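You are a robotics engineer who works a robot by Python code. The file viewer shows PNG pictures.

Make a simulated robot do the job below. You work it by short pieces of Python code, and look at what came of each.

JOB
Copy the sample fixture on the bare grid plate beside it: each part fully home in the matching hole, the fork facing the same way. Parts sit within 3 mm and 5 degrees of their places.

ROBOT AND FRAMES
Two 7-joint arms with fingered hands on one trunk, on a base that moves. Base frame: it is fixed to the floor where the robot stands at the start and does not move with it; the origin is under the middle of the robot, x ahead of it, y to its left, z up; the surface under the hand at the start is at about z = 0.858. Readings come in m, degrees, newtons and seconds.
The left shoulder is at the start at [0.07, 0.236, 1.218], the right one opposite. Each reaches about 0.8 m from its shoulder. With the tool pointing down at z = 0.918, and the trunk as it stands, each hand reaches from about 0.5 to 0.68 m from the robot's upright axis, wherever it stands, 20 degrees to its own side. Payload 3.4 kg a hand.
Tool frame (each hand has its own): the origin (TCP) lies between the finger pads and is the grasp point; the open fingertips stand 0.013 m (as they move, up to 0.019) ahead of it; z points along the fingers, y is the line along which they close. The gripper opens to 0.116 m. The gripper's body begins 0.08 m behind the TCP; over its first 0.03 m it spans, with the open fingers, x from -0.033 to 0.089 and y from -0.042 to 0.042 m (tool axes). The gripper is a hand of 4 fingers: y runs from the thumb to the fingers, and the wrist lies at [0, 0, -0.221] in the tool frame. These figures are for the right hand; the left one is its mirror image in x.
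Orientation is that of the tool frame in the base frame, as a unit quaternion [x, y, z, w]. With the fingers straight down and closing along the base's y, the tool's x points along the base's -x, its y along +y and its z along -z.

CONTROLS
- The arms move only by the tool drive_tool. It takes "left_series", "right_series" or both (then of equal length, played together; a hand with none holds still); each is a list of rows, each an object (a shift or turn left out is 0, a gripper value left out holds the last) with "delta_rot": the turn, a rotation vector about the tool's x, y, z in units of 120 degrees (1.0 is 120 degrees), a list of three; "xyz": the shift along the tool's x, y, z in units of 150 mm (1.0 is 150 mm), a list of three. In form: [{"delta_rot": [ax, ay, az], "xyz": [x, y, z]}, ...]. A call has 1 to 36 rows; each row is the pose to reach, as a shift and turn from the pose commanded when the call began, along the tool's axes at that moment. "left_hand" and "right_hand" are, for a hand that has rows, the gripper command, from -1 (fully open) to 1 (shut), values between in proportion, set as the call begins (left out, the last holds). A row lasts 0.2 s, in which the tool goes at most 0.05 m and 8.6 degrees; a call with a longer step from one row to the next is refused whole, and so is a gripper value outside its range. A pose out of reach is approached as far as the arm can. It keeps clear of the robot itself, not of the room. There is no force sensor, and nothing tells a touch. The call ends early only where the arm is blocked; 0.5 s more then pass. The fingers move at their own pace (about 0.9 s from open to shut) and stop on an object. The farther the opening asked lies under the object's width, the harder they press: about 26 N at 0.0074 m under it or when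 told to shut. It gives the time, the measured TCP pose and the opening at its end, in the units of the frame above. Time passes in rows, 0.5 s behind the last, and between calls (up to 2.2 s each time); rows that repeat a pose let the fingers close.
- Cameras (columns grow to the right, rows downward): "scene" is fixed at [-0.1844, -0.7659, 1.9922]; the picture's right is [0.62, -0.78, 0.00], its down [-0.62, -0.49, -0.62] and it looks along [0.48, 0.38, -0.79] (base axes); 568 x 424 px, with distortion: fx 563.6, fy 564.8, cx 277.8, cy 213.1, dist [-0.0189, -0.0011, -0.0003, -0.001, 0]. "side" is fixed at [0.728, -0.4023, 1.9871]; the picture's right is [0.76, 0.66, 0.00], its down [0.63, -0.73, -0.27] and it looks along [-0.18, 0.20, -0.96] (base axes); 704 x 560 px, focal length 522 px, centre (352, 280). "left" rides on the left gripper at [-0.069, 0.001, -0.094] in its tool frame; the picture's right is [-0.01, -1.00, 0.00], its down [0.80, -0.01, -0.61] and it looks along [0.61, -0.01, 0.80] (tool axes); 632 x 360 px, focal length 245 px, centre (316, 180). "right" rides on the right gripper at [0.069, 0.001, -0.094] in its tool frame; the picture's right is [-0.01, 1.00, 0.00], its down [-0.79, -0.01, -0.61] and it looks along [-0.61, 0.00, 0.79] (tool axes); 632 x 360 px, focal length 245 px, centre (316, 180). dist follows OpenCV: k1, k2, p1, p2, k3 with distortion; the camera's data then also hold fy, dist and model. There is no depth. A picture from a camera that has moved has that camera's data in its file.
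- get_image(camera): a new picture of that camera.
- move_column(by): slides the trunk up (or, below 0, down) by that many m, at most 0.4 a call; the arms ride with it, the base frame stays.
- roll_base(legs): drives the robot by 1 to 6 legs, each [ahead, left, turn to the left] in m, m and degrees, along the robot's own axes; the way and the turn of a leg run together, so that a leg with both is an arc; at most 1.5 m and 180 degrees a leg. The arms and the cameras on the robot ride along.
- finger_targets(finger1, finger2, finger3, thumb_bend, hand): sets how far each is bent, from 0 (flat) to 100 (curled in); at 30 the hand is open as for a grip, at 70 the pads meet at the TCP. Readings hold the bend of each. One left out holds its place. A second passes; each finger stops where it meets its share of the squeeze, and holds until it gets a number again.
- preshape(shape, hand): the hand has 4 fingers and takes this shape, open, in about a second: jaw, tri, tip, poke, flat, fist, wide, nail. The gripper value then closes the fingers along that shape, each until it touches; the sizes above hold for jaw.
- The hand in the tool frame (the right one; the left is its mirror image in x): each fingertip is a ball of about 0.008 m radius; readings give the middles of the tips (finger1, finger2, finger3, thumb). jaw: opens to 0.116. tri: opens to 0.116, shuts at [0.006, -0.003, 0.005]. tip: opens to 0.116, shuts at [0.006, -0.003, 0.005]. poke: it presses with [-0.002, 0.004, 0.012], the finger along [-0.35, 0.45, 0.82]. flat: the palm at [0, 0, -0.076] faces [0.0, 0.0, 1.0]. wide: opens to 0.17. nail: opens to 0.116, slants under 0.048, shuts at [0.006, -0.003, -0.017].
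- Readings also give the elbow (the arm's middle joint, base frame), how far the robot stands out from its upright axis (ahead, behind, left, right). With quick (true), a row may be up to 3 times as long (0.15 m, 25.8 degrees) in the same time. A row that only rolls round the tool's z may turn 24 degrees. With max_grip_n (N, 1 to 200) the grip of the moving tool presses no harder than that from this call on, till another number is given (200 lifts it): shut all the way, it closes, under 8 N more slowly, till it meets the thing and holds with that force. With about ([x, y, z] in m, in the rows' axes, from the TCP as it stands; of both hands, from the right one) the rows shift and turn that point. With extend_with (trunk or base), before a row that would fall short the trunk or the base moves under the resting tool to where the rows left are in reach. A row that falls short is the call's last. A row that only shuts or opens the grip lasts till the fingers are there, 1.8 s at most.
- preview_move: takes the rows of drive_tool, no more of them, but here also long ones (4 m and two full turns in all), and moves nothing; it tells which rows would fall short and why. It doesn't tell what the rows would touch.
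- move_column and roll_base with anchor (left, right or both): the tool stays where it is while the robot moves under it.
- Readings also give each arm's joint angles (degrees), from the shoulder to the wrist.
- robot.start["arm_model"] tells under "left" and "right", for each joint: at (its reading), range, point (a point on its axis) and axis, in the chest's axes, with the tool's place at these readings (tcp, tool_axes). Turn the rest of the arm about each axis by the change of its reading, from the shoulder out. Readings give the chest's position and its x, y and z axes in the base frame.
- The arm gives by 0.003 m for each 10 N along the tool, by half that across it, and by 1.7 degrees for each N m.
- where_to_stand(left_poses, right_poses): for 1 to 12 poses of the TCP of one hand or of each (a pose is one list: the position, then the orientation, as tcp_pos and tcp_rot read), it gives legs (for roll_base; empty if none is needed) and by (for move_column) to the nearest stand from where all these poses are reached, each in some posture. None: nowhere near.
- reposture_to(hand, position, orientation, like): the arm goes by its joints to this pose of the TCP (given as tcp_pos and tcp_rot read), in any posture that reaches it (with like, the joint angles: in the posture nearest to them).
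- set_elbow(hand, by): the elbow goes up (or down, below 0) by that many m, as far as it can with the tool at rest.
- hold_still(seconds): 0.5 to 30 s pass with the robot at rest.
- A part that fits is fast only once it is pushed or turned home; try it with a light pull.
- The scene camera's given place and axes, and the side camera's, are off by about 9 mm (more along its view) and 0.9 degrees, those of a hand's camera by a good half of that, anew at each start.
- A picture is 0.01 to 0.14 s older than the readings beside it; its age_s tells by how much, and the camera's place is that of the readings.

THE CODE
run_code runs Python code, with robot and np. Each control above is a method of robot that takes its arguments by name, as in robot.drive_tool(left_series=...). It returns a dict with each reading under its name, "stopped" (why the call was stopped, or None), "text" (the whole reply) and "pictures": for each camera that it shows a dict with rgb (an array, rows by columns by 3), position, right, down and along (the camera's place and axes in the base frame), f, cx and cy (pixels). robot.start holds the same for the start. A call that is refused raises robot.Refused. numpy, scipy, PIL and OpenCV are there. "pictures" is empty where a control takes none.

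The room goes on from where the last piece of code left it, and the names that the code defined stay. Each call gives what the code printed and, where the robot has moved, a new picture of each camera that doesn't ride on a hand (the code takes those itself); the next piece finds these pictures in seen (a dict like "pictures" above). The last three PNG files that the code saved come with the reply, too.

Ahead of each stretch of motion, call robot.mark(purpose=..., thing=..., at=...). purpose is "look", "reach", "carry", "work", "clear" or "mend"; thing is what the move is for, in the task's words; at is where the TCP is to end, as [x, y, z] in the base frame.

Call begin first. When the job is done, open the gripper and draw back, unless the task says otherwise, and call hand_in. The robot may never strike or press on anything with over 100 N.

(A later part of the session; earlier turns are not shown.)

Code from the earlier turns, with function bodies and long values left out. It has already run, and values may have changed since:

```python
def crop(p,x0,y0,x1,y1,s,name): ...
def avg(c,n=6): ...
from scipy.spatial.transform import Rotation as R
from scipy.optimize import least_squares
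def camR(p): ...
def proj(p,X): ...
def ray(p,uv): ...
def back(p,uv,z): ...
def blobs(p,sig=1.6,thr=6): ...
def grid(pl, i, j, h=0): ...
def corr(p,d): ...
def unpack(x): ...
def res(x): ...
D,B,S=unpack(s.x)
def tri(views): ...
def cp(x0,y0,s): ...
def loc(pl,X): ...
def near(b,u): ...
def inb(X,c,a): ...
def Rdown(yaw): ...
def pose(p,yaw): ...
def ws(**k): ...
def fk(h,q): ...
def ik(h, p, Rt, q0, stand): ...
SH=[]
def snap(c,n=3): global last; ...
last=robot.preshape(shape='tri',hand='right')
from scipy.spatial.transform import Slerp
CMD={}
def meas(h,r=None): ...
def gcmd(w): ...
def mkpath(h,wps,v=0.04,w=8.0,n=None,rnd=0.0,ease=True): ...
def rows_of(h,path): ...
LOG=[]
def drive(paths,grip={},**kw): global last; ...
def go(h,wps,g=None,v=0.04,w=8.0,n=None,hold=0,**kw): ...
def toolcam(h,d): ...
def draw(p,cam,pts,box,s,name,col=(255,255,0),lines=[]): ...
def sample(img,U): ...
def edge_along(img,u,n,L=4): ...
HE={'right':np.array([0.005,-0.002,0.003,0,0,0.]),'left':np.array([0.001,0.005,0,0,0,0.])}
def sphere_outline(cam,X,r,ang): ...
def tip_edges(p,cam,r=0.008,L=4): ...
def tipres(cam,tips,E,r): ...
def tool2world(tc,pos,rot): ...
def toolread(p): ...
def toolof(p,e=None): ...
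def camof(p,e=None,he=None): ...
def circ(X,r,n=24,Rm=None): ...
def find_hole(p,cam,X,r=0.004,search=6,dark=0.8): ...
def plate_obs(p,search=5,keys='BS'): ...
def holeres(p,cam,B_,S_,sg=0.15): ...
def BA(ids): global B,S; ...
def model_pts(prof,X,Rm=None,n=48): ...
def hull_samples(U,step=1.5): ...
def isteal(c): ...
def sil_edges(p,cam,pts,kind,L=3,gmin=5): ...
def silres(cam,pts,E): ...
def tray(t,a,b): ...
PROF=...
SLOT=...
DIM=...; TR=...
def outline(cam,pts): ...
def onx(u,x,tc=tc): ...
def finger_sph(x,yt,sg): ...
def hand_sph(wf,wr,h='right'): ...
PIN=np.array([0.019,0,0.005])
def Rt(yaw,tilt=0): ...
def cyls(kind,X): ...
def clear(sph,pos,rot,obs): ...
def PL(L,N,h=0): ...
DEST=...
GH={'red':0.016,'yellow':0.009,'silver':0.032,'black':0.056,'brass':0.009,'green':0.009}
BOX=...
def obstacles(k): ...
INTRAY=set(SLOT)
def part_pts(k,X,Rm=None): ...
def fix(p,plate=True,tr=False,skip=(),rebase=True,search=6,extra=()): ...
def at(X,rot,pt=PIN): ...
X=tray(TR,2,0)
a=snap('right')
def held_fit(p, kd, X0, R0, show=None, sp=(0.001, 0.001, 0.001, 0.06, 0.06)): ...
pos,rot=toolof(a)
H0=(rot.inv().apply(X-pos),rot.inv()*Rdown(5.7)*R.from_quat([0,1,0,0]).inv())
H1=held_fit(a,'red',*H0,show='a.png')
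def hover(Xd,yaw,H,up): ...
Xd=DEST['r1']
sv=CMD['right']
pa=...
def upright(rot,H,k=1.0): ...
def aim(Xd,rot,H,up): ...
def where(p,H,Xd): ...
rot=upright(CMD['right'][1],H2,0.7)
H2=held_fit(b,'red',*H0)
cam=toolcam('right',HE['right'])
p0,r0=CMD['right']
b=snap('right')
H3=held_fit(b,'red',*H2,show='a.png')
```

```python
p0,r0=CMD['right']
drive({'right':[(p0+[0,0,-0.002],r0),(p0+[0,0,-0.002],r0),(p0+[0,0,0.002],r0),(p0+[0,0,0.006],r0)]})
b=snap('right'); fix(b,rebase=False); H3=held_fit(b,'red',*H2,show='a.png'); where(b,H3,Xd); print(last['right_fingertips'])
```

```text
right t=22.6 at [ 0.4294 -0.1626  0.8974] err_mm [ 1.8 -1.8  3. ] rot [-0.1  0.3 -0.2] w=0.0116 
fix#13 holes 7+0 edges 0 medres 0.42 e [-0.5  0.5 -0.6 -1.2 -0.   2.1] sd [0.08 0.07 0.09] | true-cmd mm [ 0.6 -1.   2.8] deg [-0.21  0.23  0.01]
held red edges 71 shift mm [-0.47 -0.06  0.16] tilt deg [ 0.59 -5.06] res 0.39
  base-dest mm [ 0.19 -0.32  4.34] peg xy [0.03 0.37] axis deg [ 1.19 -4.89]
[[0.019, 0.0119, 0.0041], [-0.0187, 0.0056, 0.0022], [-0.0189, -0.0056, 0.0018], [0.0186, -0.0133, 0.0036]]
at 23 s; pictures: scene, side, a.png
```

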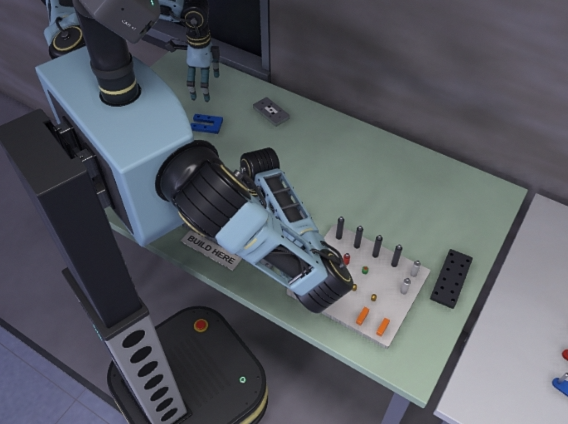

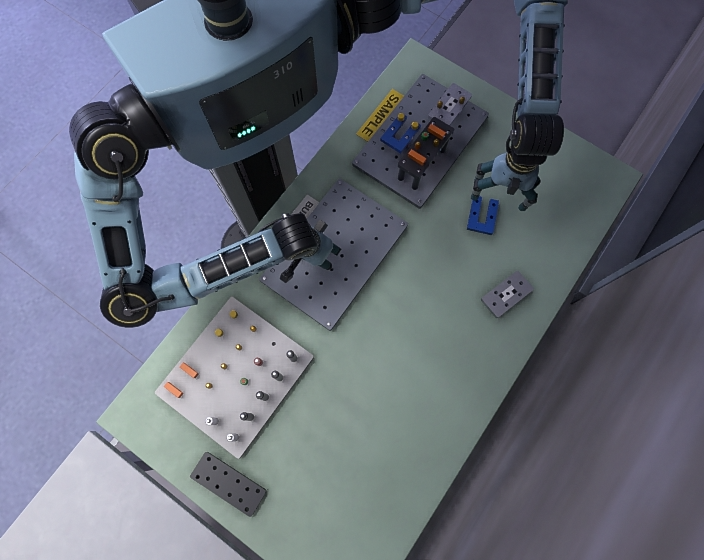

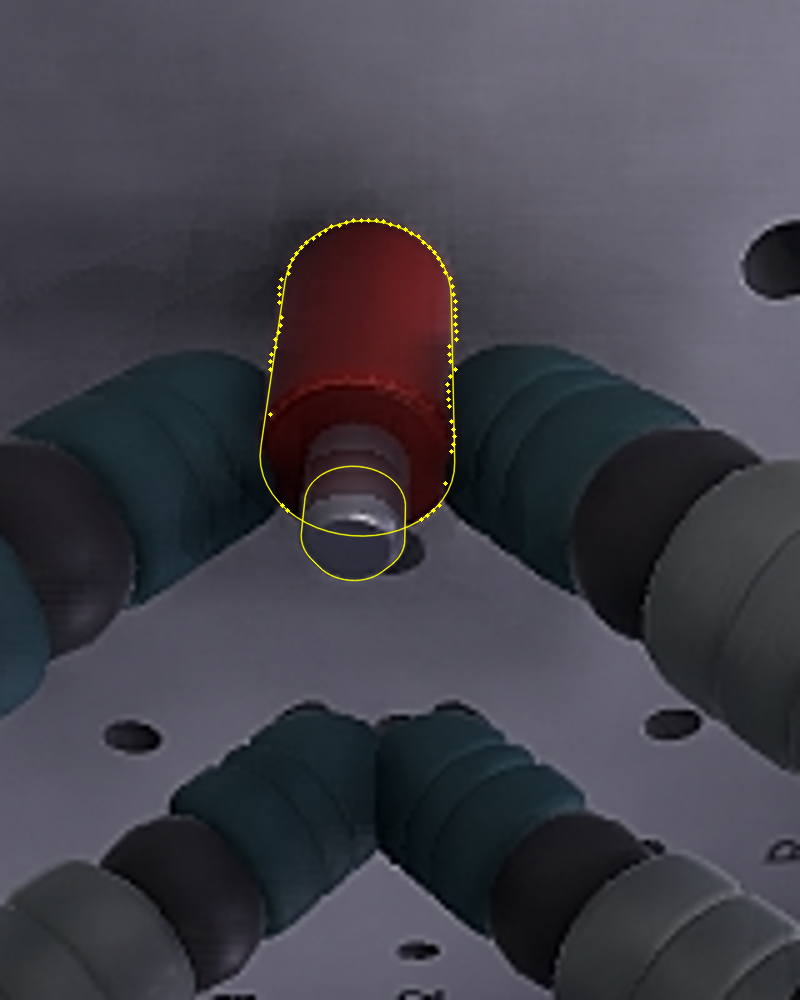

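```python
b=snap('right'); fix(b,rebase=False); H3=held_fit(b,'red',*H2); where(b,H3,Xd)
print(last['text'])
for i in (8,9,10,11,12,13,14):
    p=SH[i]; print(i,toolof(p)[0],p['tcp'],p['tr'][0],p['age_s'])
for l in LOG: print(l[0],l[1][0],l[2])
```

```text
fix#14 holes 7+0 edges 0 medres 0.45 e [-0.5  0.5 -0.6 -1.2 -0.1  2.2] sd [0.08 0.07 0.09] | true-cmd mm [ 0.6 -1.   2.8] deg [-0.21  0.23  0.02]
held red edges 67 shift mm [-0.43 -0.04  0.13] tilt deg [ 0.44 -4.91] res 0.31
  base-dest mm [ 0.23 -0.3   4.3 ] peg xy [0.09 0.36] axis deg [ 1.01 -4.75]
time: 22.6
left_tcp_pos: [0.6548, 0.1535, 1.0]
left_tcp_rot: [0.854, -0.521, 0.003, 0.002]
left_width: 0.0864
left_shape: jaw
left_bend: [41.0, 41.0, 41.0, 40.0]
left_fingertips: [[-0.0191, 0.0501, 0.0052], [0.019, 0.0498, 0.0051], [0.0189, -0.0499, 0.0048], [-0.0187, -0.0505, 0.0045]]
left_joint angles: [105.5, 78.2, -123.0, 115.0, -94.8, 72.3, 77.7]
left_elbow: [0.4465, 0.3587, 1.3144]
right_tcp_pos: [0.4294, -0.1626, 0.8974]
right_tcp_rot: [0.733, -0.665, -0.107, -0.089]
right_width: 0.0116
right_shape: tri
right_bend: [67.0, 72.0, 71.0, 65.0]
right_fingertips: [[0.019, 0.0119, 0.0041], [-0.0187, 0.0056, 0.0022], [-0.0189, -0.0056, 0.0018], [0.0186, -0.0133, 0.0036]]
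right_joint angles: [30.0, 33.4, -74.3, 121.8, -133.4, 82.6, 58.6]
right_elbow: [0.289, -0.4919, 1.1037]
right joints allow a turn about the tool's z of: [140.0, -280.0]
trunk travel left (down, up): [-0.815, 0.125]
robot x, y, heading: [0.1857, -0.0895, -13.7]
stands out: [0.473, 0.263, 0.569, 0.428]
chest position: [0.1846, -0.0895, 1.3087]
chest axes: [[0.9715, -0.2372, -0.0019], [0.2372, 0.9715, -0.0013], [0.0021, 0.0008, 1.0]]
8 [ 0.5054 -0.3811  0.9191] [ 0.504  -0.3798  0.9212] [ 0.5049 -0.3803  0.9207] 0.038
9 [ 0.5065 -0.3817  0.893 ] [ 0.5057 -0.3815  0.8933] [ 0.5059 -0.3813  0.8936] 0.035
10 [ 0.4267 -0.1581  0.9128] [ 0.4267 -0.159   0.9134] [ 0.4264 -0.1589  0.9138] 0.029
11 [ 0.4279 -0.1598  0.9073] [ 0.4279 -0.1606  0.9078] [ 0.4283 -0.1602  0.908 ] 0.028
12 [ 0.4282 -0.1603  0.8923] [ 0.4293 -0.1614  0.8919] [ 0.4282 -0.1612  0.8925] 0.026
13 [ 0.4282 -0.1618  0.8972] [ 0.4294 -0.1626  0.8974] [ 0.4287 -0.1623  0.8978] 0.024
14 [ 0.4282 -0.1618  0.8972] [ 0.4294 -0.1626  0.8974] [ 0.4287 -0.1623  0.8978] 0.024
left [0.655 0.15  1.   ] [0.6553 0.1529 0.9997]
right [ 0.486 -0.386  0.99 ] [ 0.4845 -0.3852  0.9895]
right [ 0.5054 -0.3817  0.9192] [ 0.504  -0.3798  0.9212]
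right [ 0.5054 -0.3817  0.8912] [ 0.5057 -0.3818  0.8934]
right [ 0.5054 -0.3817  0.8912] [ 0.5057 -0.3815  0.8933]
right [ 0.4283 -0.1601  0.9145] [ 0.4267 -0.159   0.9134]
right [ 0.4277 -0.1604  0.9059] [ 0.4279 -0.1606  0.9078]
right [ 0.4276 -0.1608  0.8884] [ 0.4293 -0.1614  0.8919]
right [ 0.4276 -0.1608  0.8944] [ 0.4294 -0.1626  0.8974]
at 23 s; pictures: none, as the robot has not moved
```

```python
robot.mark(purpose='mend',thing='red post',at=[float(v) for v in CMD['right'][0]+[0,0,-0.002]])
CMD['right']=toolof(b)
rot=upright(CMD['right'][1],H3,1.0)
go('right',[aim(Xd,CMD['right'][1],H3,0.011),aim(Xd,rot,H3,0.016)],v=0.005)
b=snap('right'); fix(b); H2=held_fit(b,'red',*H3); where(b,H2,Xd)
rot=upright(CMD['right'][1],H2,0.7)
go('right',[aim(Xd,rot,H2,0.011),aim(Xd,rot,H2,-0.001)],v=0.004)
b=snap('right'); fix(b,rebase=False); H3=held_fit(b,'red',*H2); where(b,H3,Xd)
p0,r0=CMD['right']
go('right',[(p0+[0,0,-0.007],None)],v=0.003,hold=1)
b=snap('right'); fix(b,rebase=False); H3=held_fit(b,'red',*H2,show='a.png'); where(b,H3,Xd); print(last['right_fingertips'])
```

```text
right t=23.9 at [ 0.4293 -0.1594  0.9077] err_mm [ 1.8 -0.3  0.3] rot [ 0.2  0.1 -0.1] w=0.0109 
fix#15 holes 6+0 edges 0 medres 0.57 e [-1.2  0.3 -0.4 -0.7  0.4  1.7] sd [0.1  0.09 0.13] | true-cmd mm [-0.1 -0.5 -1.1] deg [ 0.17  0.07 -0.03]
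held red edges 75 shift mm [ 0.09 -0.06 -0.16] tilt deg [1.49 3.32] res 0.24
  base-dest mm [-0.43 -1.43 14.7 ] peg xy [-0.6  -1.89] axis deg [1.22 3.27]
right t=25.6 at [ 0.4266 -0.1588  0.8928] err_mm [-0.9  0.4  1.5] rot [ 0.  -0.1 -0. ] w=0.0109 
fix#16 holes 9+0 edges 0 medres 0.27 e [ 0.3  0.2 -0.9 -1.8  0.4  0.5] sd [0.07 0.06 0.09] | true-cmd mm [-0.3  0.3  0.5] deg [-0.09 -0.14  0.02]
held red edges 72 shift mm [ 0.08  0.11 -0.17] tilt deg [-0.29  0.56] res 0.33
  base-dest mm [-0.16  0.3  -0.67] peg xy [-0.15  0.08] axis deg [-0.12  1.6 ]
right t=27.3 at [ 0.4284 -0.16    0.8908] err_mm [ 0.9 -0.8  6.5] rot [-0.4 -0.3 -0.1] w=0.0117 
fix#17 holes 9+0 edges 0 medres 0.42 e [-0.6  1.1 -1.3 -1.4  0.4  1.4] sd [0.07 0.06 0.08] | true-cmd mm [0.2 1.  5.3] deg [-0.41 -0.27 -0.01]
held red edges 63 shift mm [-0.95  0.58  2.28] tilt deg [-0.46  0.14] res 0.31
  base-dest mm [ 0.06 -0.06 -0.23] peg xy [ 0.12 -0.27] axis deg [-0.38  1.49]
[[0.019, 0.0119, 0.0041], [-0.019, 0.0041, 0.0013], [-0.0189, -0.0056, 0.0018], [0.0183, -0.0135, 0.0035]]
at 27 s; pictures: scene, side, a.png
```

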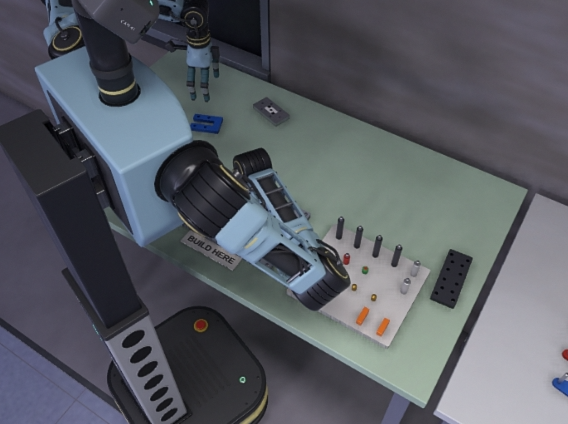

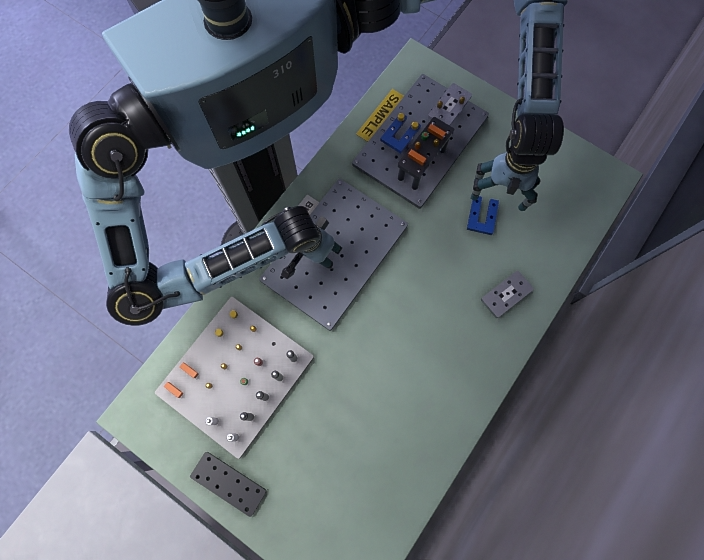

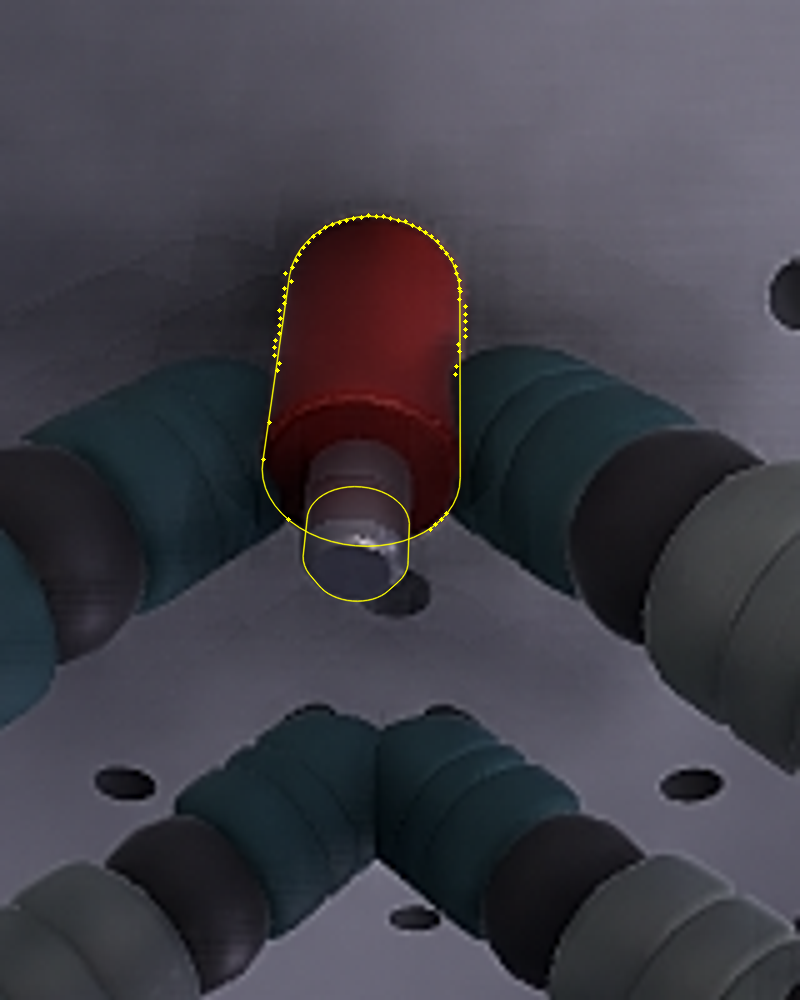

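```python
robot.mark(purpose='work',thing='red post',at=[float(v) for v in CMD['right'][0]+[0,0,0.007]])
p0,r0=CMD['right']
go('right',[(p0+[0,0,0.0075],None)],v=0.0025)
b=snap('right'); fix(b,rebase=False); H4=held_fit(b,'red',*H3,show='a.png'); where(b,H4,Xd); print(last['right_fingertips'])
```

```text
right t=28.8 at [ 0.428  -0.1604  0.8946] err_mm [ 0.5 -1.2  2.8] rot [-0.1 -0.2 -0.1] w=0.0124 
fix#18 holes 7+0 edges 0 medres 0.33 e [ 0.1  0.8 -1.  -1.6  0.   1.7] sd [0.08 0.07 0.1 ] | true-cmd mm [0.  0.3 1.7] deg [-0.1  -0.17 -0.01]
held red edges 78 shift mm [ 0.94 -0.18 -2.02] tilt deg [-0.61 -0.1 ] res 0.38
  base-dest mm [0.11 0.4  1.48] peg xy [0.23 0.26] axis deg [-0.86  1.02]
[[0.0197, 0.0132, 0.0042], [-0.0191, 0.0058, 0.0007], [-0.0186, -0.0067, 0.0029], [0.0183, -0.013, 0.0042]]
at 29 s; pictures: scene, side, a.png
```

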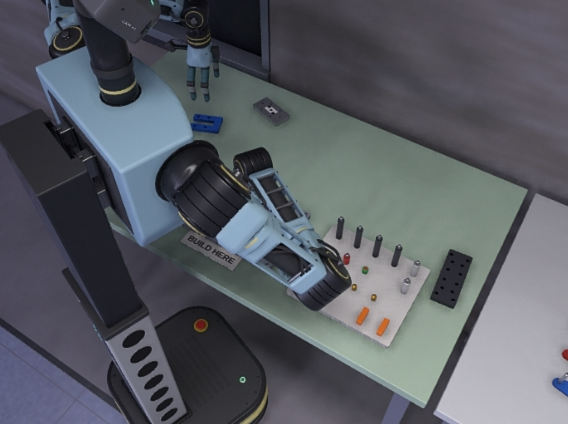

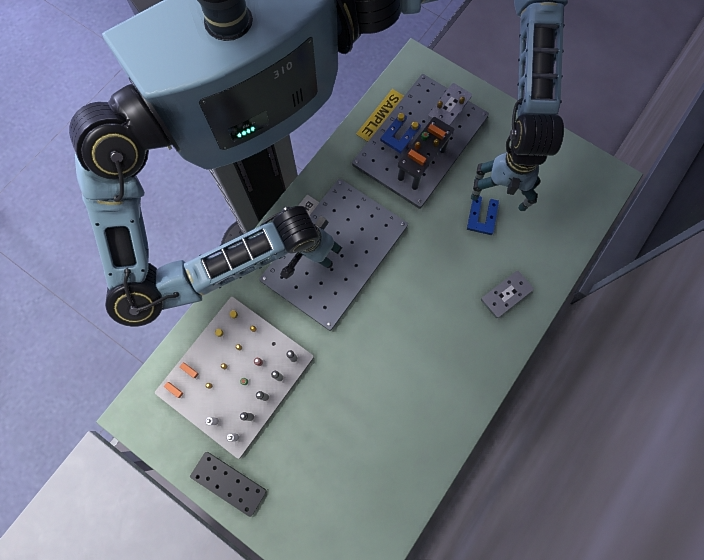

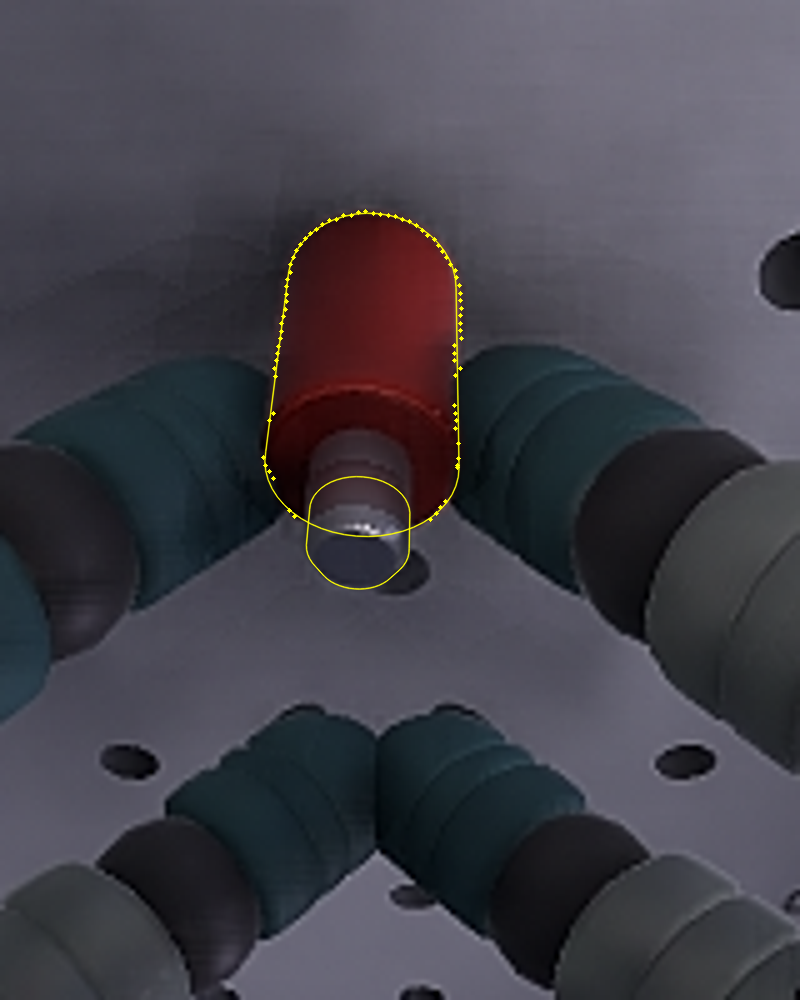

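```python
p0,r0=CMD['right']
go('right',[(p0+[0,0,-0.0145],None)],v=0.004,hold=1)
b=snap('right'); fix(b,rebase=False); H4=held_fit(b,'red',*H3,show='a.png',sp=(.003,.002,.004,.06,.06)); where(b,H4,Xd); print(last['right_fingertips'])
go('right',[(p0+[0,0,-0.001],None)],v=0.004)
b=snap('right'); fix(b,rebase=False); H5=held_fit(b,'red',*H3,show='b.png',sp=(.003,.002,.004,.06,.06)); where(b,H5,Xd); print(last['right_fingertips'])
```

```text
right t=30.2 at [ 0.4265 -0.158   0.8862] err_mm [-1.   1.2  8.9] rot [-0.5 -0.5 -0.1] w=0.0133 
fix#19 holes 9+0 edges 0 medres 0.35 e [ 0.4  0.1 -0.9 -0.8  0.3  1.7] sd [0.06 0.06 0.07] | true-cmd mm [-0.3  2.2  8.4] deg [-0.52 -0.56  0.04]
held red edges 71 shift mm [-5.99 -0.11  6.91] tilt deg [ -1.15 -11.48] res 0.42
  base-dest mm [ 0.3  -1.29  3.19] peg xy [0.39 0.09] axis deg [-0.65 -9.89]
[[0.0193, 0.011, 0.0029], [-0.0189, 0.0047, 0.0004], [-0.0192, -0.0052, 0.0023], [0.0179, -0.0135, 0.0039]]
right t=31.5 at [ 0.4268 -0.1589  0.8919] err_mm [-0.7  0.3  1.1] rot [ 0.  -0.2 -0.1] w=0.0127 
fix#20 holes 7+0 edges 0 medres 0.40 e [-0.4  0.7 -0.1 -1.1  1.4  1.4] sd [0.07 0.07 0.08] | true-cmd mm [-0.9  1.3  1. ] deg [-0.05 -0.17  0.  ]
held red edges 84 shift mm [-1.53 -0.42  2.6 ] tilt deg [-0.81 -2.06] res 0.4
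  base-dest mm [-0.33 -0.34  4.43] peg xy [-0.21 -0.2 ] axis deg [-0.87 -1.  ]
[[0.0187, 0.0115, 0.0037], [-0.0189, 0.0047, 0.0004], [-0.0192, -0.0052, 0.0023], [0.0179, -0.0135, 0.0039]]
at 32 s; pictures: scene, side, a.png, b.png
```

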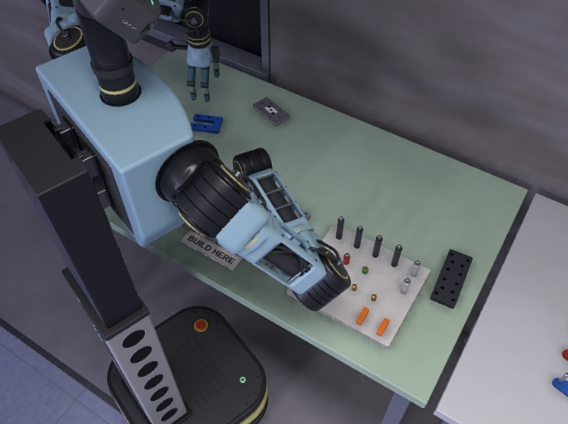

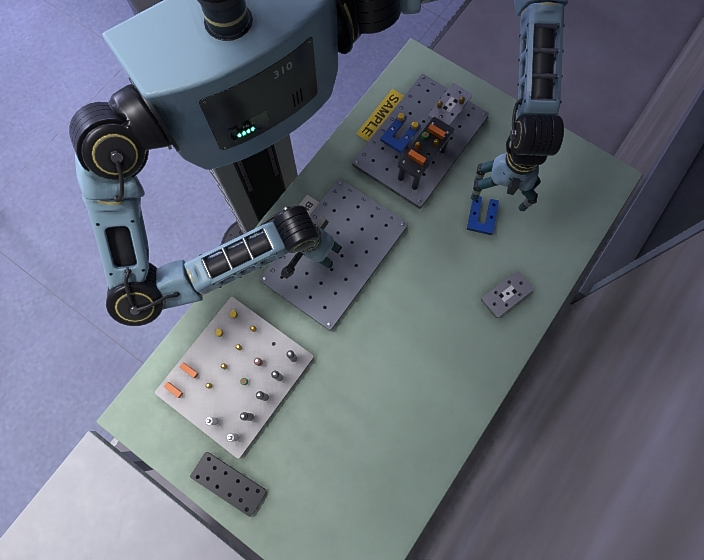

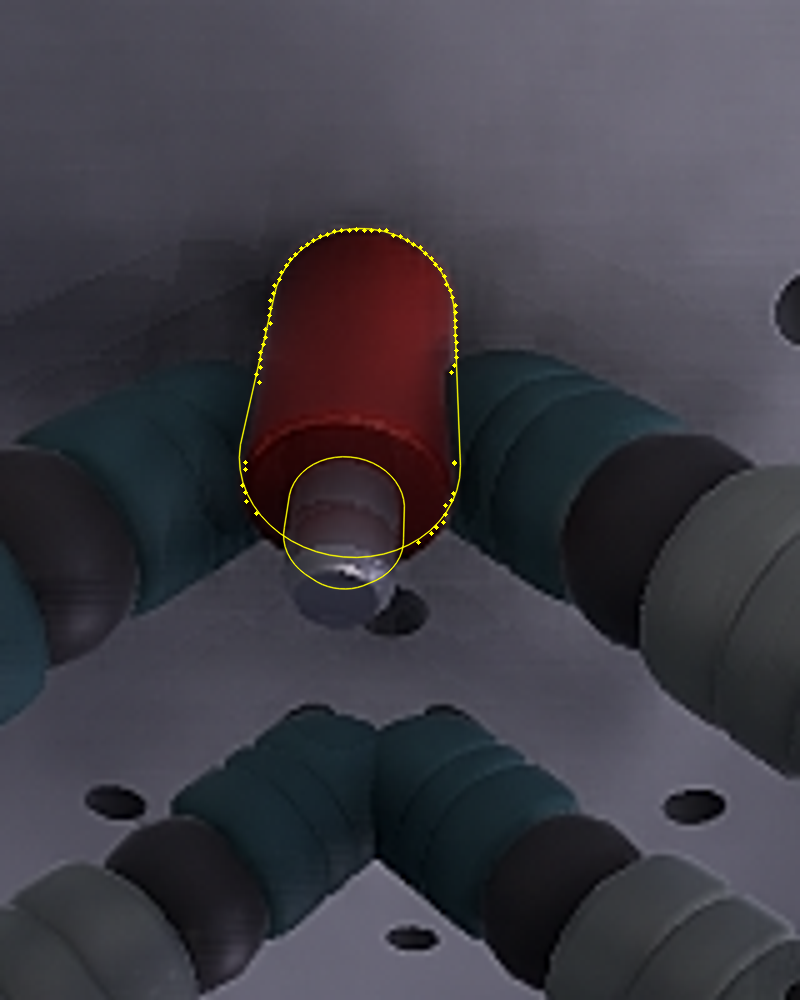

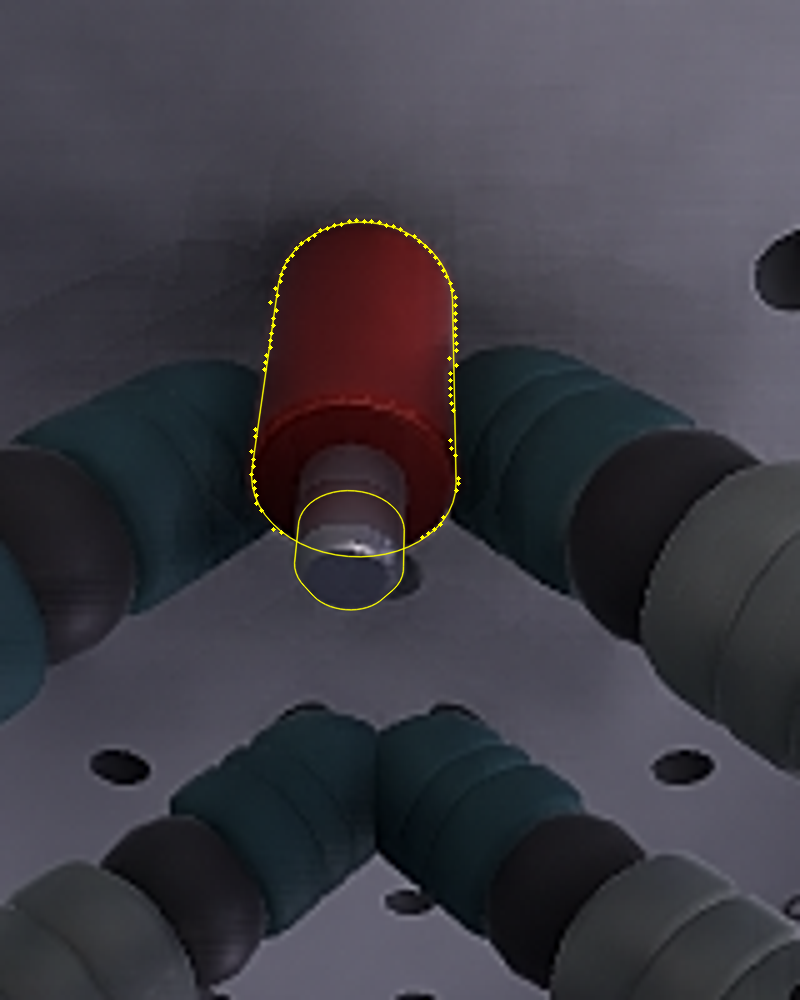

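```python
p0,r0=CMD['right']
go('right',[(p0+[0,0,-0.006],None)],v=0.003)
robot.mark(purpose='clear',thing='red post',at=[float(v) for v in CMD['right'][0]+[0,0,0.05]])
go('right',[CMD['right']],g=gcmd(0.026),n=1)
b=snap('right'); fix(b)
def check_part(p,k,Xd,show=None):
    pos,rot=toolof(p); H=(rot.inv().apply(Xd-pos),rot.inv()*R.from_euler('z',0))
    H=held_fit(p,SLOT[k][0],*H,show=show,sp=(.0004,.0004,.003,.03,.03)); return where(p,H,Xd)
check_part(b,'r1',Xd,'a.png'); INTRAY.discard('r1')
for nm,X_,y in [('r2',tray(TR,2,1),185.7),('E1',DEST['r2'],185.7),('y1',tray(TR,0,0),185.7),('s1',tray(TR,3,4),185.7),('A3',DEST['s1'],185.7),('k4',tray(TR,3,3)+[0,0,.1],185.7),('g',DEST['g'],185.7)]:
    p_,r_=at(X_+[0,0,.02],Rt(y,15)); q,e,m=ik('right',p_,r_,np.array([30,33,-74,121,-133,82,0.]),(0.1857,-0.0895,-13.7,0.09)); print(nm,q.round(),round(e,1),round(m))
```

```text
right t=32.8 at [ 0.4272 -0.1583  0.8889] err_mm [-0.3  0.9  4.1] rot [-0.  -0.3 -0. ] w=0.0115 
right t=34.2 at [ 0.4272 -0.1587  0.8855] err_mm [-0.3  0.5  0.7] rot [ 0.1 -0.2 -0. ] w=0.0246 
fix#21 holes 9+0 edges 0 medres 0.49 e [-0.1  0.9 -1.3 -3.2  0.1  0.8] sd [0.08 0.08 0.11] | true-cmd mm [-0.4  1.6  0.1] deg [-0.13 -0.17  0.  ]
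held red edges 105 shift mm [-0.15 -0.48  0.79] tilt deg [ 0.02 -0.07] res 0.28
  base-dest mm [-0.13 -0.48  0.79] peg xy [-0.12 -0.47] axis deg [-0.07 -0.02]
r2 [  65.   57.  -96.  103. -103.   81.  -60.] 0.0 34
E1 [  66.   23. -110.  118. -109.   78.   -9.] 0.0 26
y1 [  48.   69.  -90.  128. -116.   81.  -47.] 0.0 16
s1 [  63.   50.  -85.   67. -100.   84.  -92.] 0.0 31
A3 [  60.  -12. -102.   79. -103.   84.  -15.] 0.0 11
k4 [ 82.  58. -97.  88. -91.  91. -79.] 0.0 24
g [  84.   19. -106.  111.  -87.   79.  -19.] 0.0 33
at 34 s; pictures: scene, side, a.png
```

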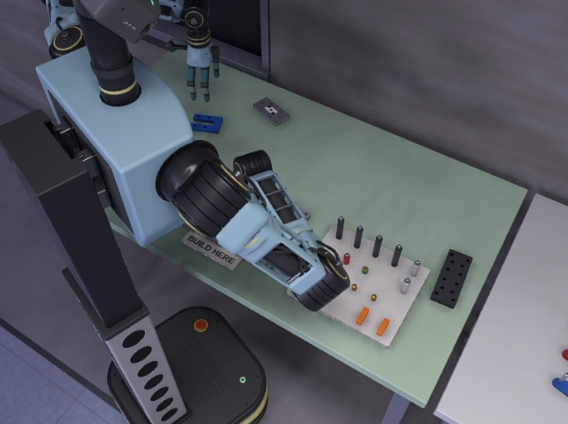

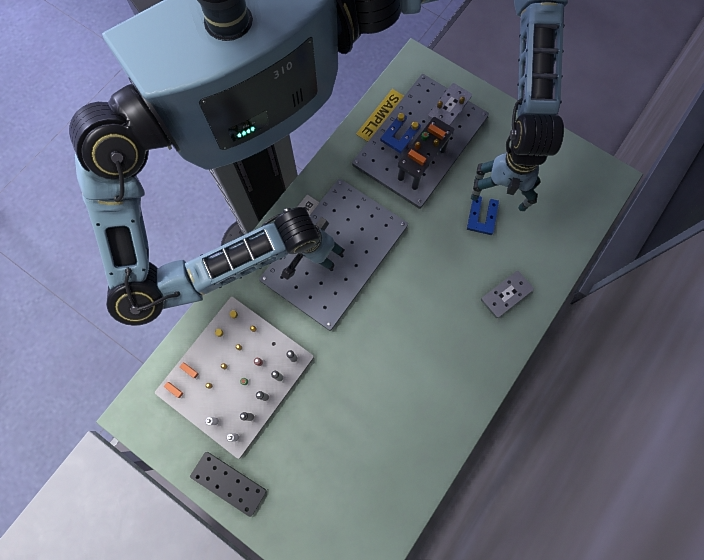

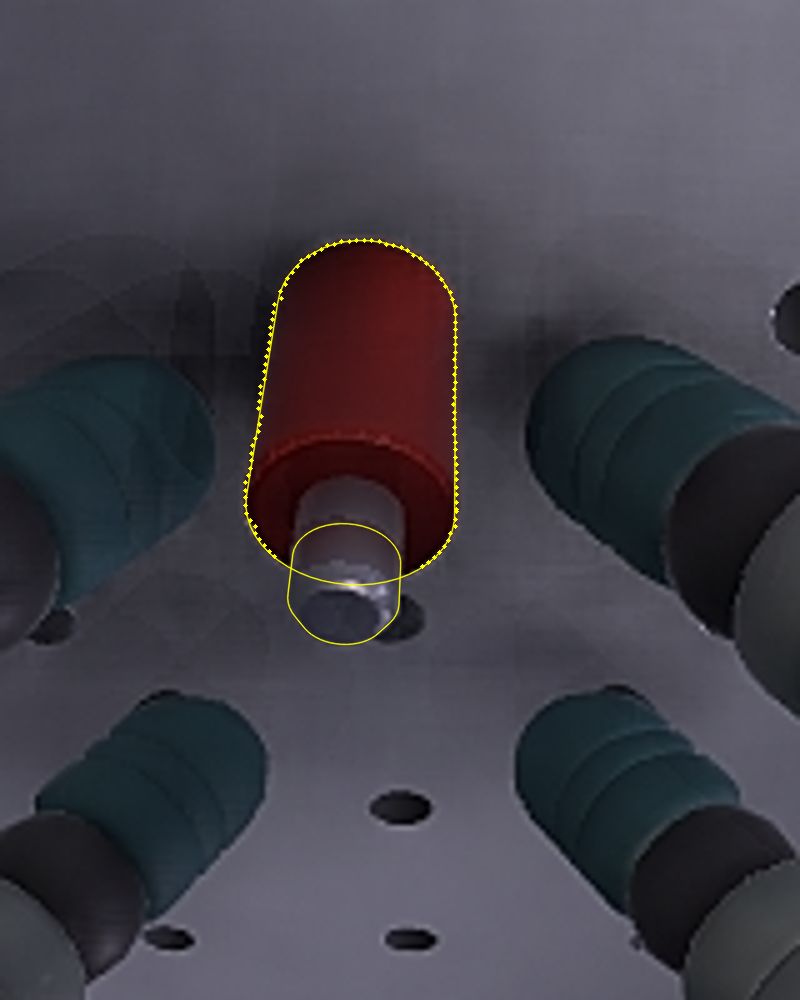

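```python
DIM['red']=np.array([.0079,.0246]); DIM['black']=np.array([.0079,.0696]); DIM['silver']=np.array([.008,.0446])
PLACED=['r1']; ORANGE_TRAY=[3,4]
SAMPLEBOX=[('b',grid(S,3,2.5),np.array([.035,.14]),0.102,S[3]),('b',grid(S,4,.5),np.array([.03,.045]),0.05,S[3])]
def world_obs(skip=()):
    o=list(SAMPLEBOX)
    for k in INTRAY:
        if k not in skip: o+=cyls(SLOT[k][0],tray(TR,*SLOT[k][1:]))
    for k in PLACED:
        if k not in skip: o+=[BOX[k]] if k in BOX else cyls(SLOT[k][0],DEST[k])
    o+=[('b',tray(TR,0,b),np.array([.022,.006]),0.014,B[3]) for b in ORANGE_TRAY if 'o%d'%b not in skip]
    return o
def chain(h,*segs):
    sv=CMD[h]; pa=[]
    for wps,kw in segs:
        pa+=mkpath(h,wps,**kw); CMD[h]=pa[-1]
    CMD[h]=sv; return pa
def pathclear(h,pa,sph,skip=()):
    o=world_obs(skip); pp=[CMD[h]]+pa; c=[]
    for (p1,r1),(p2,r2) in zip(pp[:-1],pp[1:]):
        sl=Slerp([0,1],R.concatenate([r1,r2]))
        c.append(min(clear(sph,p1+(p2-p1)*t,sl(t),o) for t in(.25,.5,.75,1)))
    c=np.array(c)*1000; print('  clearance mm',c.round().astype(int)); return c.min()
def reach_part(k,yaw,up0=0.04,mid=(),pre=0.03,w=None,tilt=15,top=0.085):
    kd=SLOT[k][0]; X=tray(TR,*SLOT[k][1:]); rot=Rt(yaw,tilt); w=w or 2*DIM[kd][0]+0.011
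    p0,r0=CMD['right']; tgt=at(X+[0,0,GH[kd]+pre],rot); hi=at(X+[0,0,max(top,GH[kd]+pre+0.012)],rot)
    pa=chain('right',([(p0+[0,0,up0],None)],dict(v=0.015,ease=False)),(list(mid)+[hi,tgt],dict(v=0.04)))
    if pathclear('right',pa[3:],hand_sph(w,w),skip=[k])<-50: return
    return pa,w
def do_reach(k,pa,w,name):
    kd=SLOT[k][0]; X=tray(TR,*SLOT[k][1:])
    robot.mark(purpose='reach',thing=name,at=[float(v) for v in at(X+[0,0,GH[kd]],pa[-1][1])[0]])
    drive({'right':pa},{'right':gcmd(w)})
    a=snap('right'); fix(a,tr=True); c=camof(a)
    draw(a,c,[],(0,0,632,360),2,'a.png',lines=[outline(c,part_pts(m,tray(TR,*SLOT[m][1:]))) for m in INTRAY if ((part_pts(m,tray(TR,*SLOT[m][1:]))-c['position'])@c['along']).min()>0.03]); return a
def pathclear(h,pa,sph,skip=(),start=None):
    o=world_obs(skip); pp=[start or CMD[h]]+pa; c=[]
    for (p1,r1),(p2,r2) in zip(pp[:-1],pp[1:]):
        sl=Slerp([0,1],R.concatenate([r1,r2]))
        c.append(min(clear(sph,p1+(p2-p1)*t,sl(t),o) for t in(.25,.5,.75,1)))
    c=np.array(c)*1000; print('  clearance mm',c.round().astype(int)); return c.min()
def reach_part(k,yaw,up0=0.04,mid=(),pre=0.03,w=None,tilt=15,top=0.085,v=0.04):
    kd=SLOT[k][0]; X=tray(TR,*SLOT[k][1:]); rot=Rt(yaw,tilt); w=w or 2*DIM[kd][0]+0.011
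    p0,r0=CMD['right']; tgt=at(X+[0,0,GH[kd]+pre],rot); hi=at(X+[0,0,max(top,GH[kd]+pre+0.012)],rot)
    pa=chain('right',([(p0+[0,0,up0],None)],dict(v=0.015,ease=False)),(list(mid)+[hi],dict(v=v,ease=False)),([tgt],dict(v=0.015,ease=False)))
    pathclear('right',pa+[at(X+[0,0,GH[kd]],rot)],hand_sph(w,w),skip=[k])
    return pa,w
pa,w=reach_part('r2',185.7,up0=0.045,mid=[at(tray(TR,1.6,-1)+[0,0,0.105],Rt(170,15))],top=0.09)
print(robot.preview_move(right_series=rows_of('right',pa))['text'])
```

```text
clearance mm [ 5  7 12 21 30 36 42 53 67 83 86 81 67 51 47 41 34 28  7]
every row is in reach
right fingertips at the last pose, as now bent (base frame): [[0.496, -0.456, 0.911], [0.459, -0.46, 0.922], [0.455, -0.419, 0.921], [0.491, -0.415, 0.912]]
at 34 s; pictures: scene, side
```

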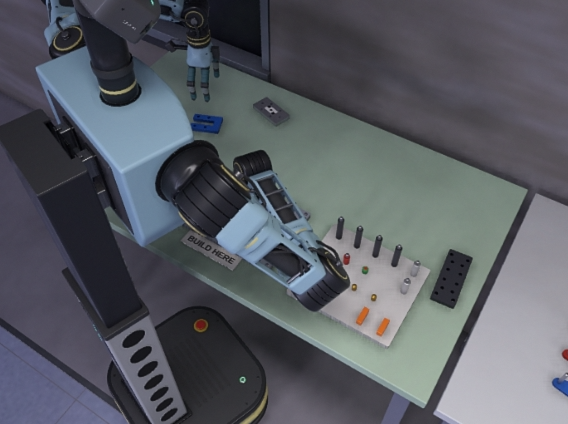

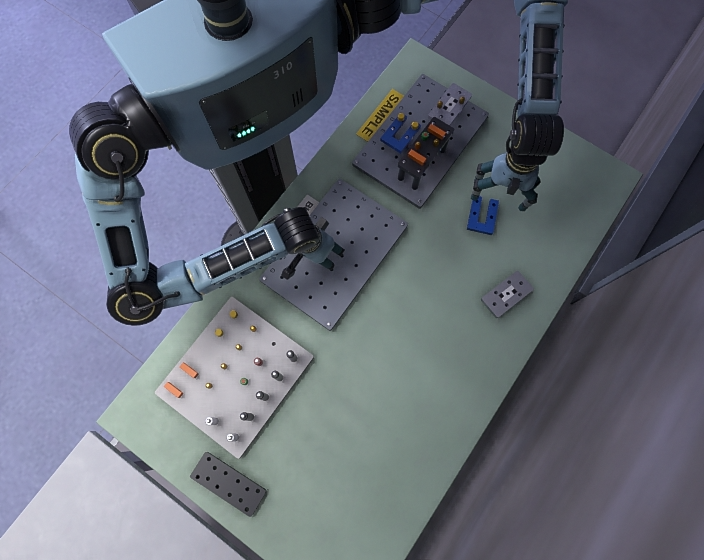

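```python
pa,w=reach_part('r2',170,up0=0.045,mid=[at(tray(TR,1.6,-1)+[0,0,0.10],Rt(155,15))],top=0.085)
a=do_reach('r2',pa,w,'red post'); print(last['right_joint angles'])
```

```text
clearance mm [ 5  7 12 21 32 37 45 59 76 83 81 60 43 39 32 25 18  6]
right t=38.2 at [ 0.4781 -0.433   0.921 ] err_mm [ 1.5 -2.8  0.8] rot [ 0.2  0.1 -0.2] w=0.0272 
fix#22 holes 7+0 edges 589 medres 0.46 e [-0.9  0.3 -0.3 -1.2 -0.8  0.4] sd [0.01 0.02 0.03] | true-cmd mm [-0.3 -2.3 -0. ] deg [ 0.08 -0.01 -0.26]
[46.4, 58.0, -69.0, 105.7, -105.7, 91.0, -48.5]
at 38 s; pictures: scene, side, a.png
```

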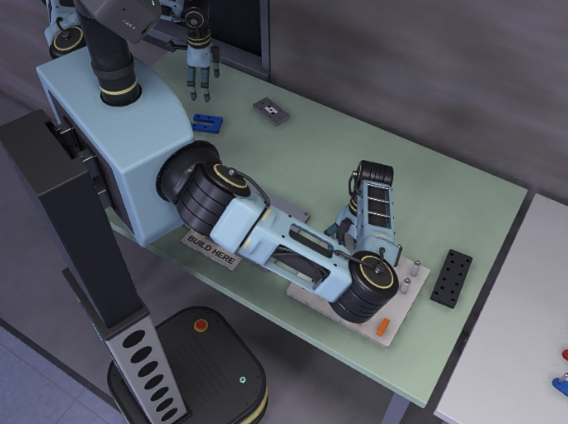

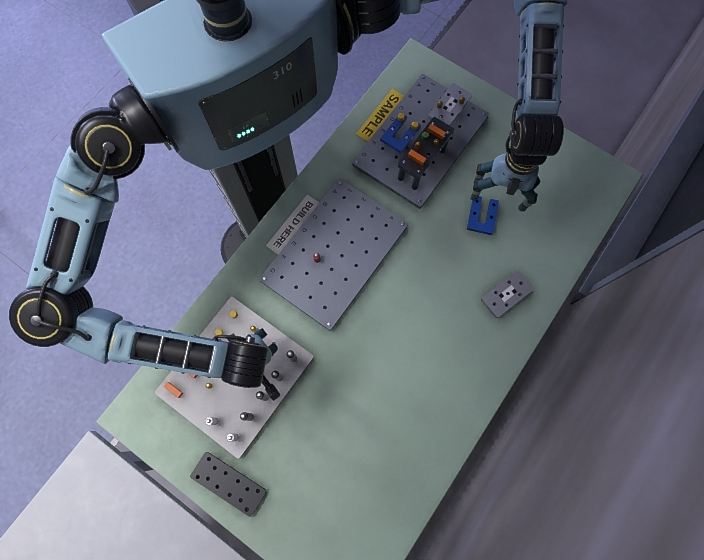

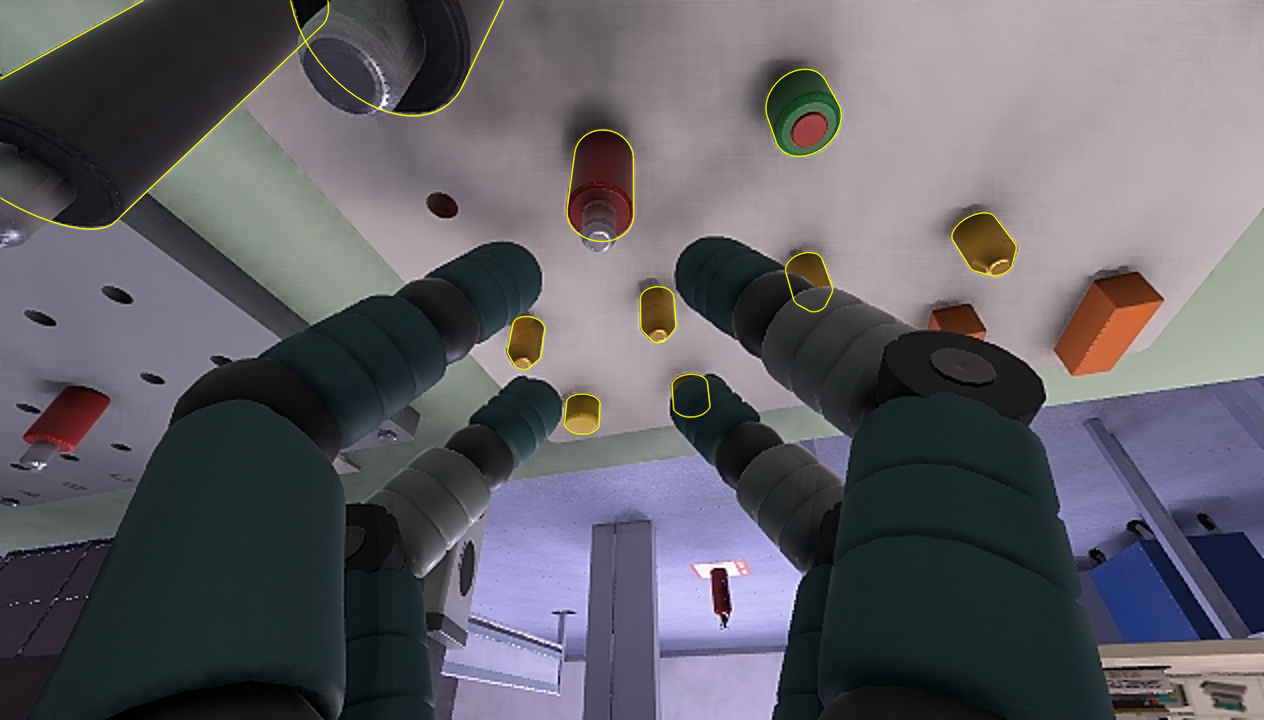

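```python
def grasp(k,gh=None,close=0.004,**kw):
    global HG
    kd=SLOT[k][0]; X=tray(TR,*SLOT[k][1:]); gh=gh or GH[kd]
    rot=CMD['right'][1]; yaw=np.degrees(np.arctan2(*(-rot.apply([1,0,0]))[[1,0]])); rot=Rt(yaw,TILT)
    go('right',[at(X+[0,0,gh+0.008],rot),at(X+[0,0,gh-0.0005],rot)],v=0.012)
    go('right',[CMD['right']],g=gcmd(close),n=1,**kw)
    a=snap('right'); fix(a,tr=True,skip=[k],rebase=False)
    pos,rot=toolof(a); H=(rot.inv().apply(X-pos),rot.inv()*R.from_euler('z',yaw,degrees=True))
    print('  pinch-part mm',((pos+rot.apply(PIN)-X)*1000).round(1),'tips',last['right_fingertips'][0],last['right_fingertips'][3])
    HG=held_fit(a,kd,*H,show='a.png',sp=(.0005,.0005,.0005,.02,.02)); INTRAY.discard(k); return HG
TILT=15
def held_sph(kd,H):
    r,hh=DIM[kd]; z=np.linspace(r,max(hh-r,r),4)
    return np.array([np.r_[H[0]+H[1].apply([0,0,zz]),r] for zz in z]+[np.r_[H[0]+H[1].apply([0,0,-.006]),.004]])
def plan_carry(k,yaw,H,lift,mid=(),over=0.04,up=0.02,v=0.035):
    Xd=DEST[k]; p0,r0=CMD['right']; rot=Rt(yaw,TILT)
    hv=lambda u:(Xd+[0,0,u]-rot.apply(H[0]),rot)
    pa=chain('right',([(p0+[0,0,0.016],None)],dict(v=0.008,ease=False)),([(p0+[0,0,lift],None)]+list(mid)+[hv(over)],dict(v=v)),([hv(up)],dict(v=0.008,ease=False)))
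    pathclear('right',pa+[hv(0)],hand_sph(2*DIM[SLOT[k][0]][0],0.0)); pathclear('right',pa,held_sph(SLOT[k][0],H))
    return pa
def look(k,H,extra=(),rebase=True,show='b.png',**kw):
    b=snap('right'); fix(b,extra=extra,rebase=rebase); H=held_fit(b,SLOT[k][0],*H,**kw); where(b,H,DEST[k])
    cam=toolcam('right',HE['right']); pos,rot=toolof(b); kd=SLOT[k][0]
    if show: draw(b,cam,[],(230,50,390,250),5,show,lines=[outline(cam,model_pts([(-.001,.0039),(-.0088,.0039),(-.0102,.003)],*H)),outline(cam,model_pts(PROF[kd](DIM[kd]),*H)),rot.inv().apply(circ(DEST[k],.0043,40)[np.r_[0:40,0]]-pos)])
    return H
def do_carry(k,pa,H,name,extra=()):
    robot.mark(purpose='carry',thing=name,at=[float(v) for v in DEST[k]-pa[-1][1].apply(H[0])])
    drive({'right':pa}); return look(k,H,extra)
H=grasp('r2',0.017)
pa=plan_carry('r2',170,H,0.05,mid=[at(tray(TR,1.2,-0.3)+[0,0,0.085],Rt(170,15))],over=0.055)
```

```text
right t=39.5 at [ 0.4769 -0.4297  0.8915] err_mm [0.3 0.4 0.8] rot [0. 0. 0.] w=0.0272 
right t=41.0 at [ 0.4768 -0.4298  0.8914] err_mm [0.2 0.3 0.7] rot [0. 0. 0.] w=0.0107 
fix#23 holes 5+0 edges 420 medres 0.47 e [-0.5  0.8 -1.5  0.6  1.8 -1.6] sd [0.01 0.04 0.04] | true-cmd mm [-0.2  0.5 -0.4] deg [ 0.13  0.07 -0.1 ]
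  pinch-part mm [-0.2  0.5 16.1] tips [0.0189, 0.0143, 0.0044] [0.0187, -0.0092, 0.0029]
held red edges 61 shift mm [ 1.18  1.49 -1.06] tilt deg [-3.63  0.25] res 0.45
  clearance mm [ 8 14 16 24 43 57 59 70 73 49 40 40 38 33 30 27 25 21]
  clearance mm [33 34 36 43 39 38 46 68 83 55 36 34 32 30 28 26 25]
at 41 s; pictures: scene, side, a.png
```

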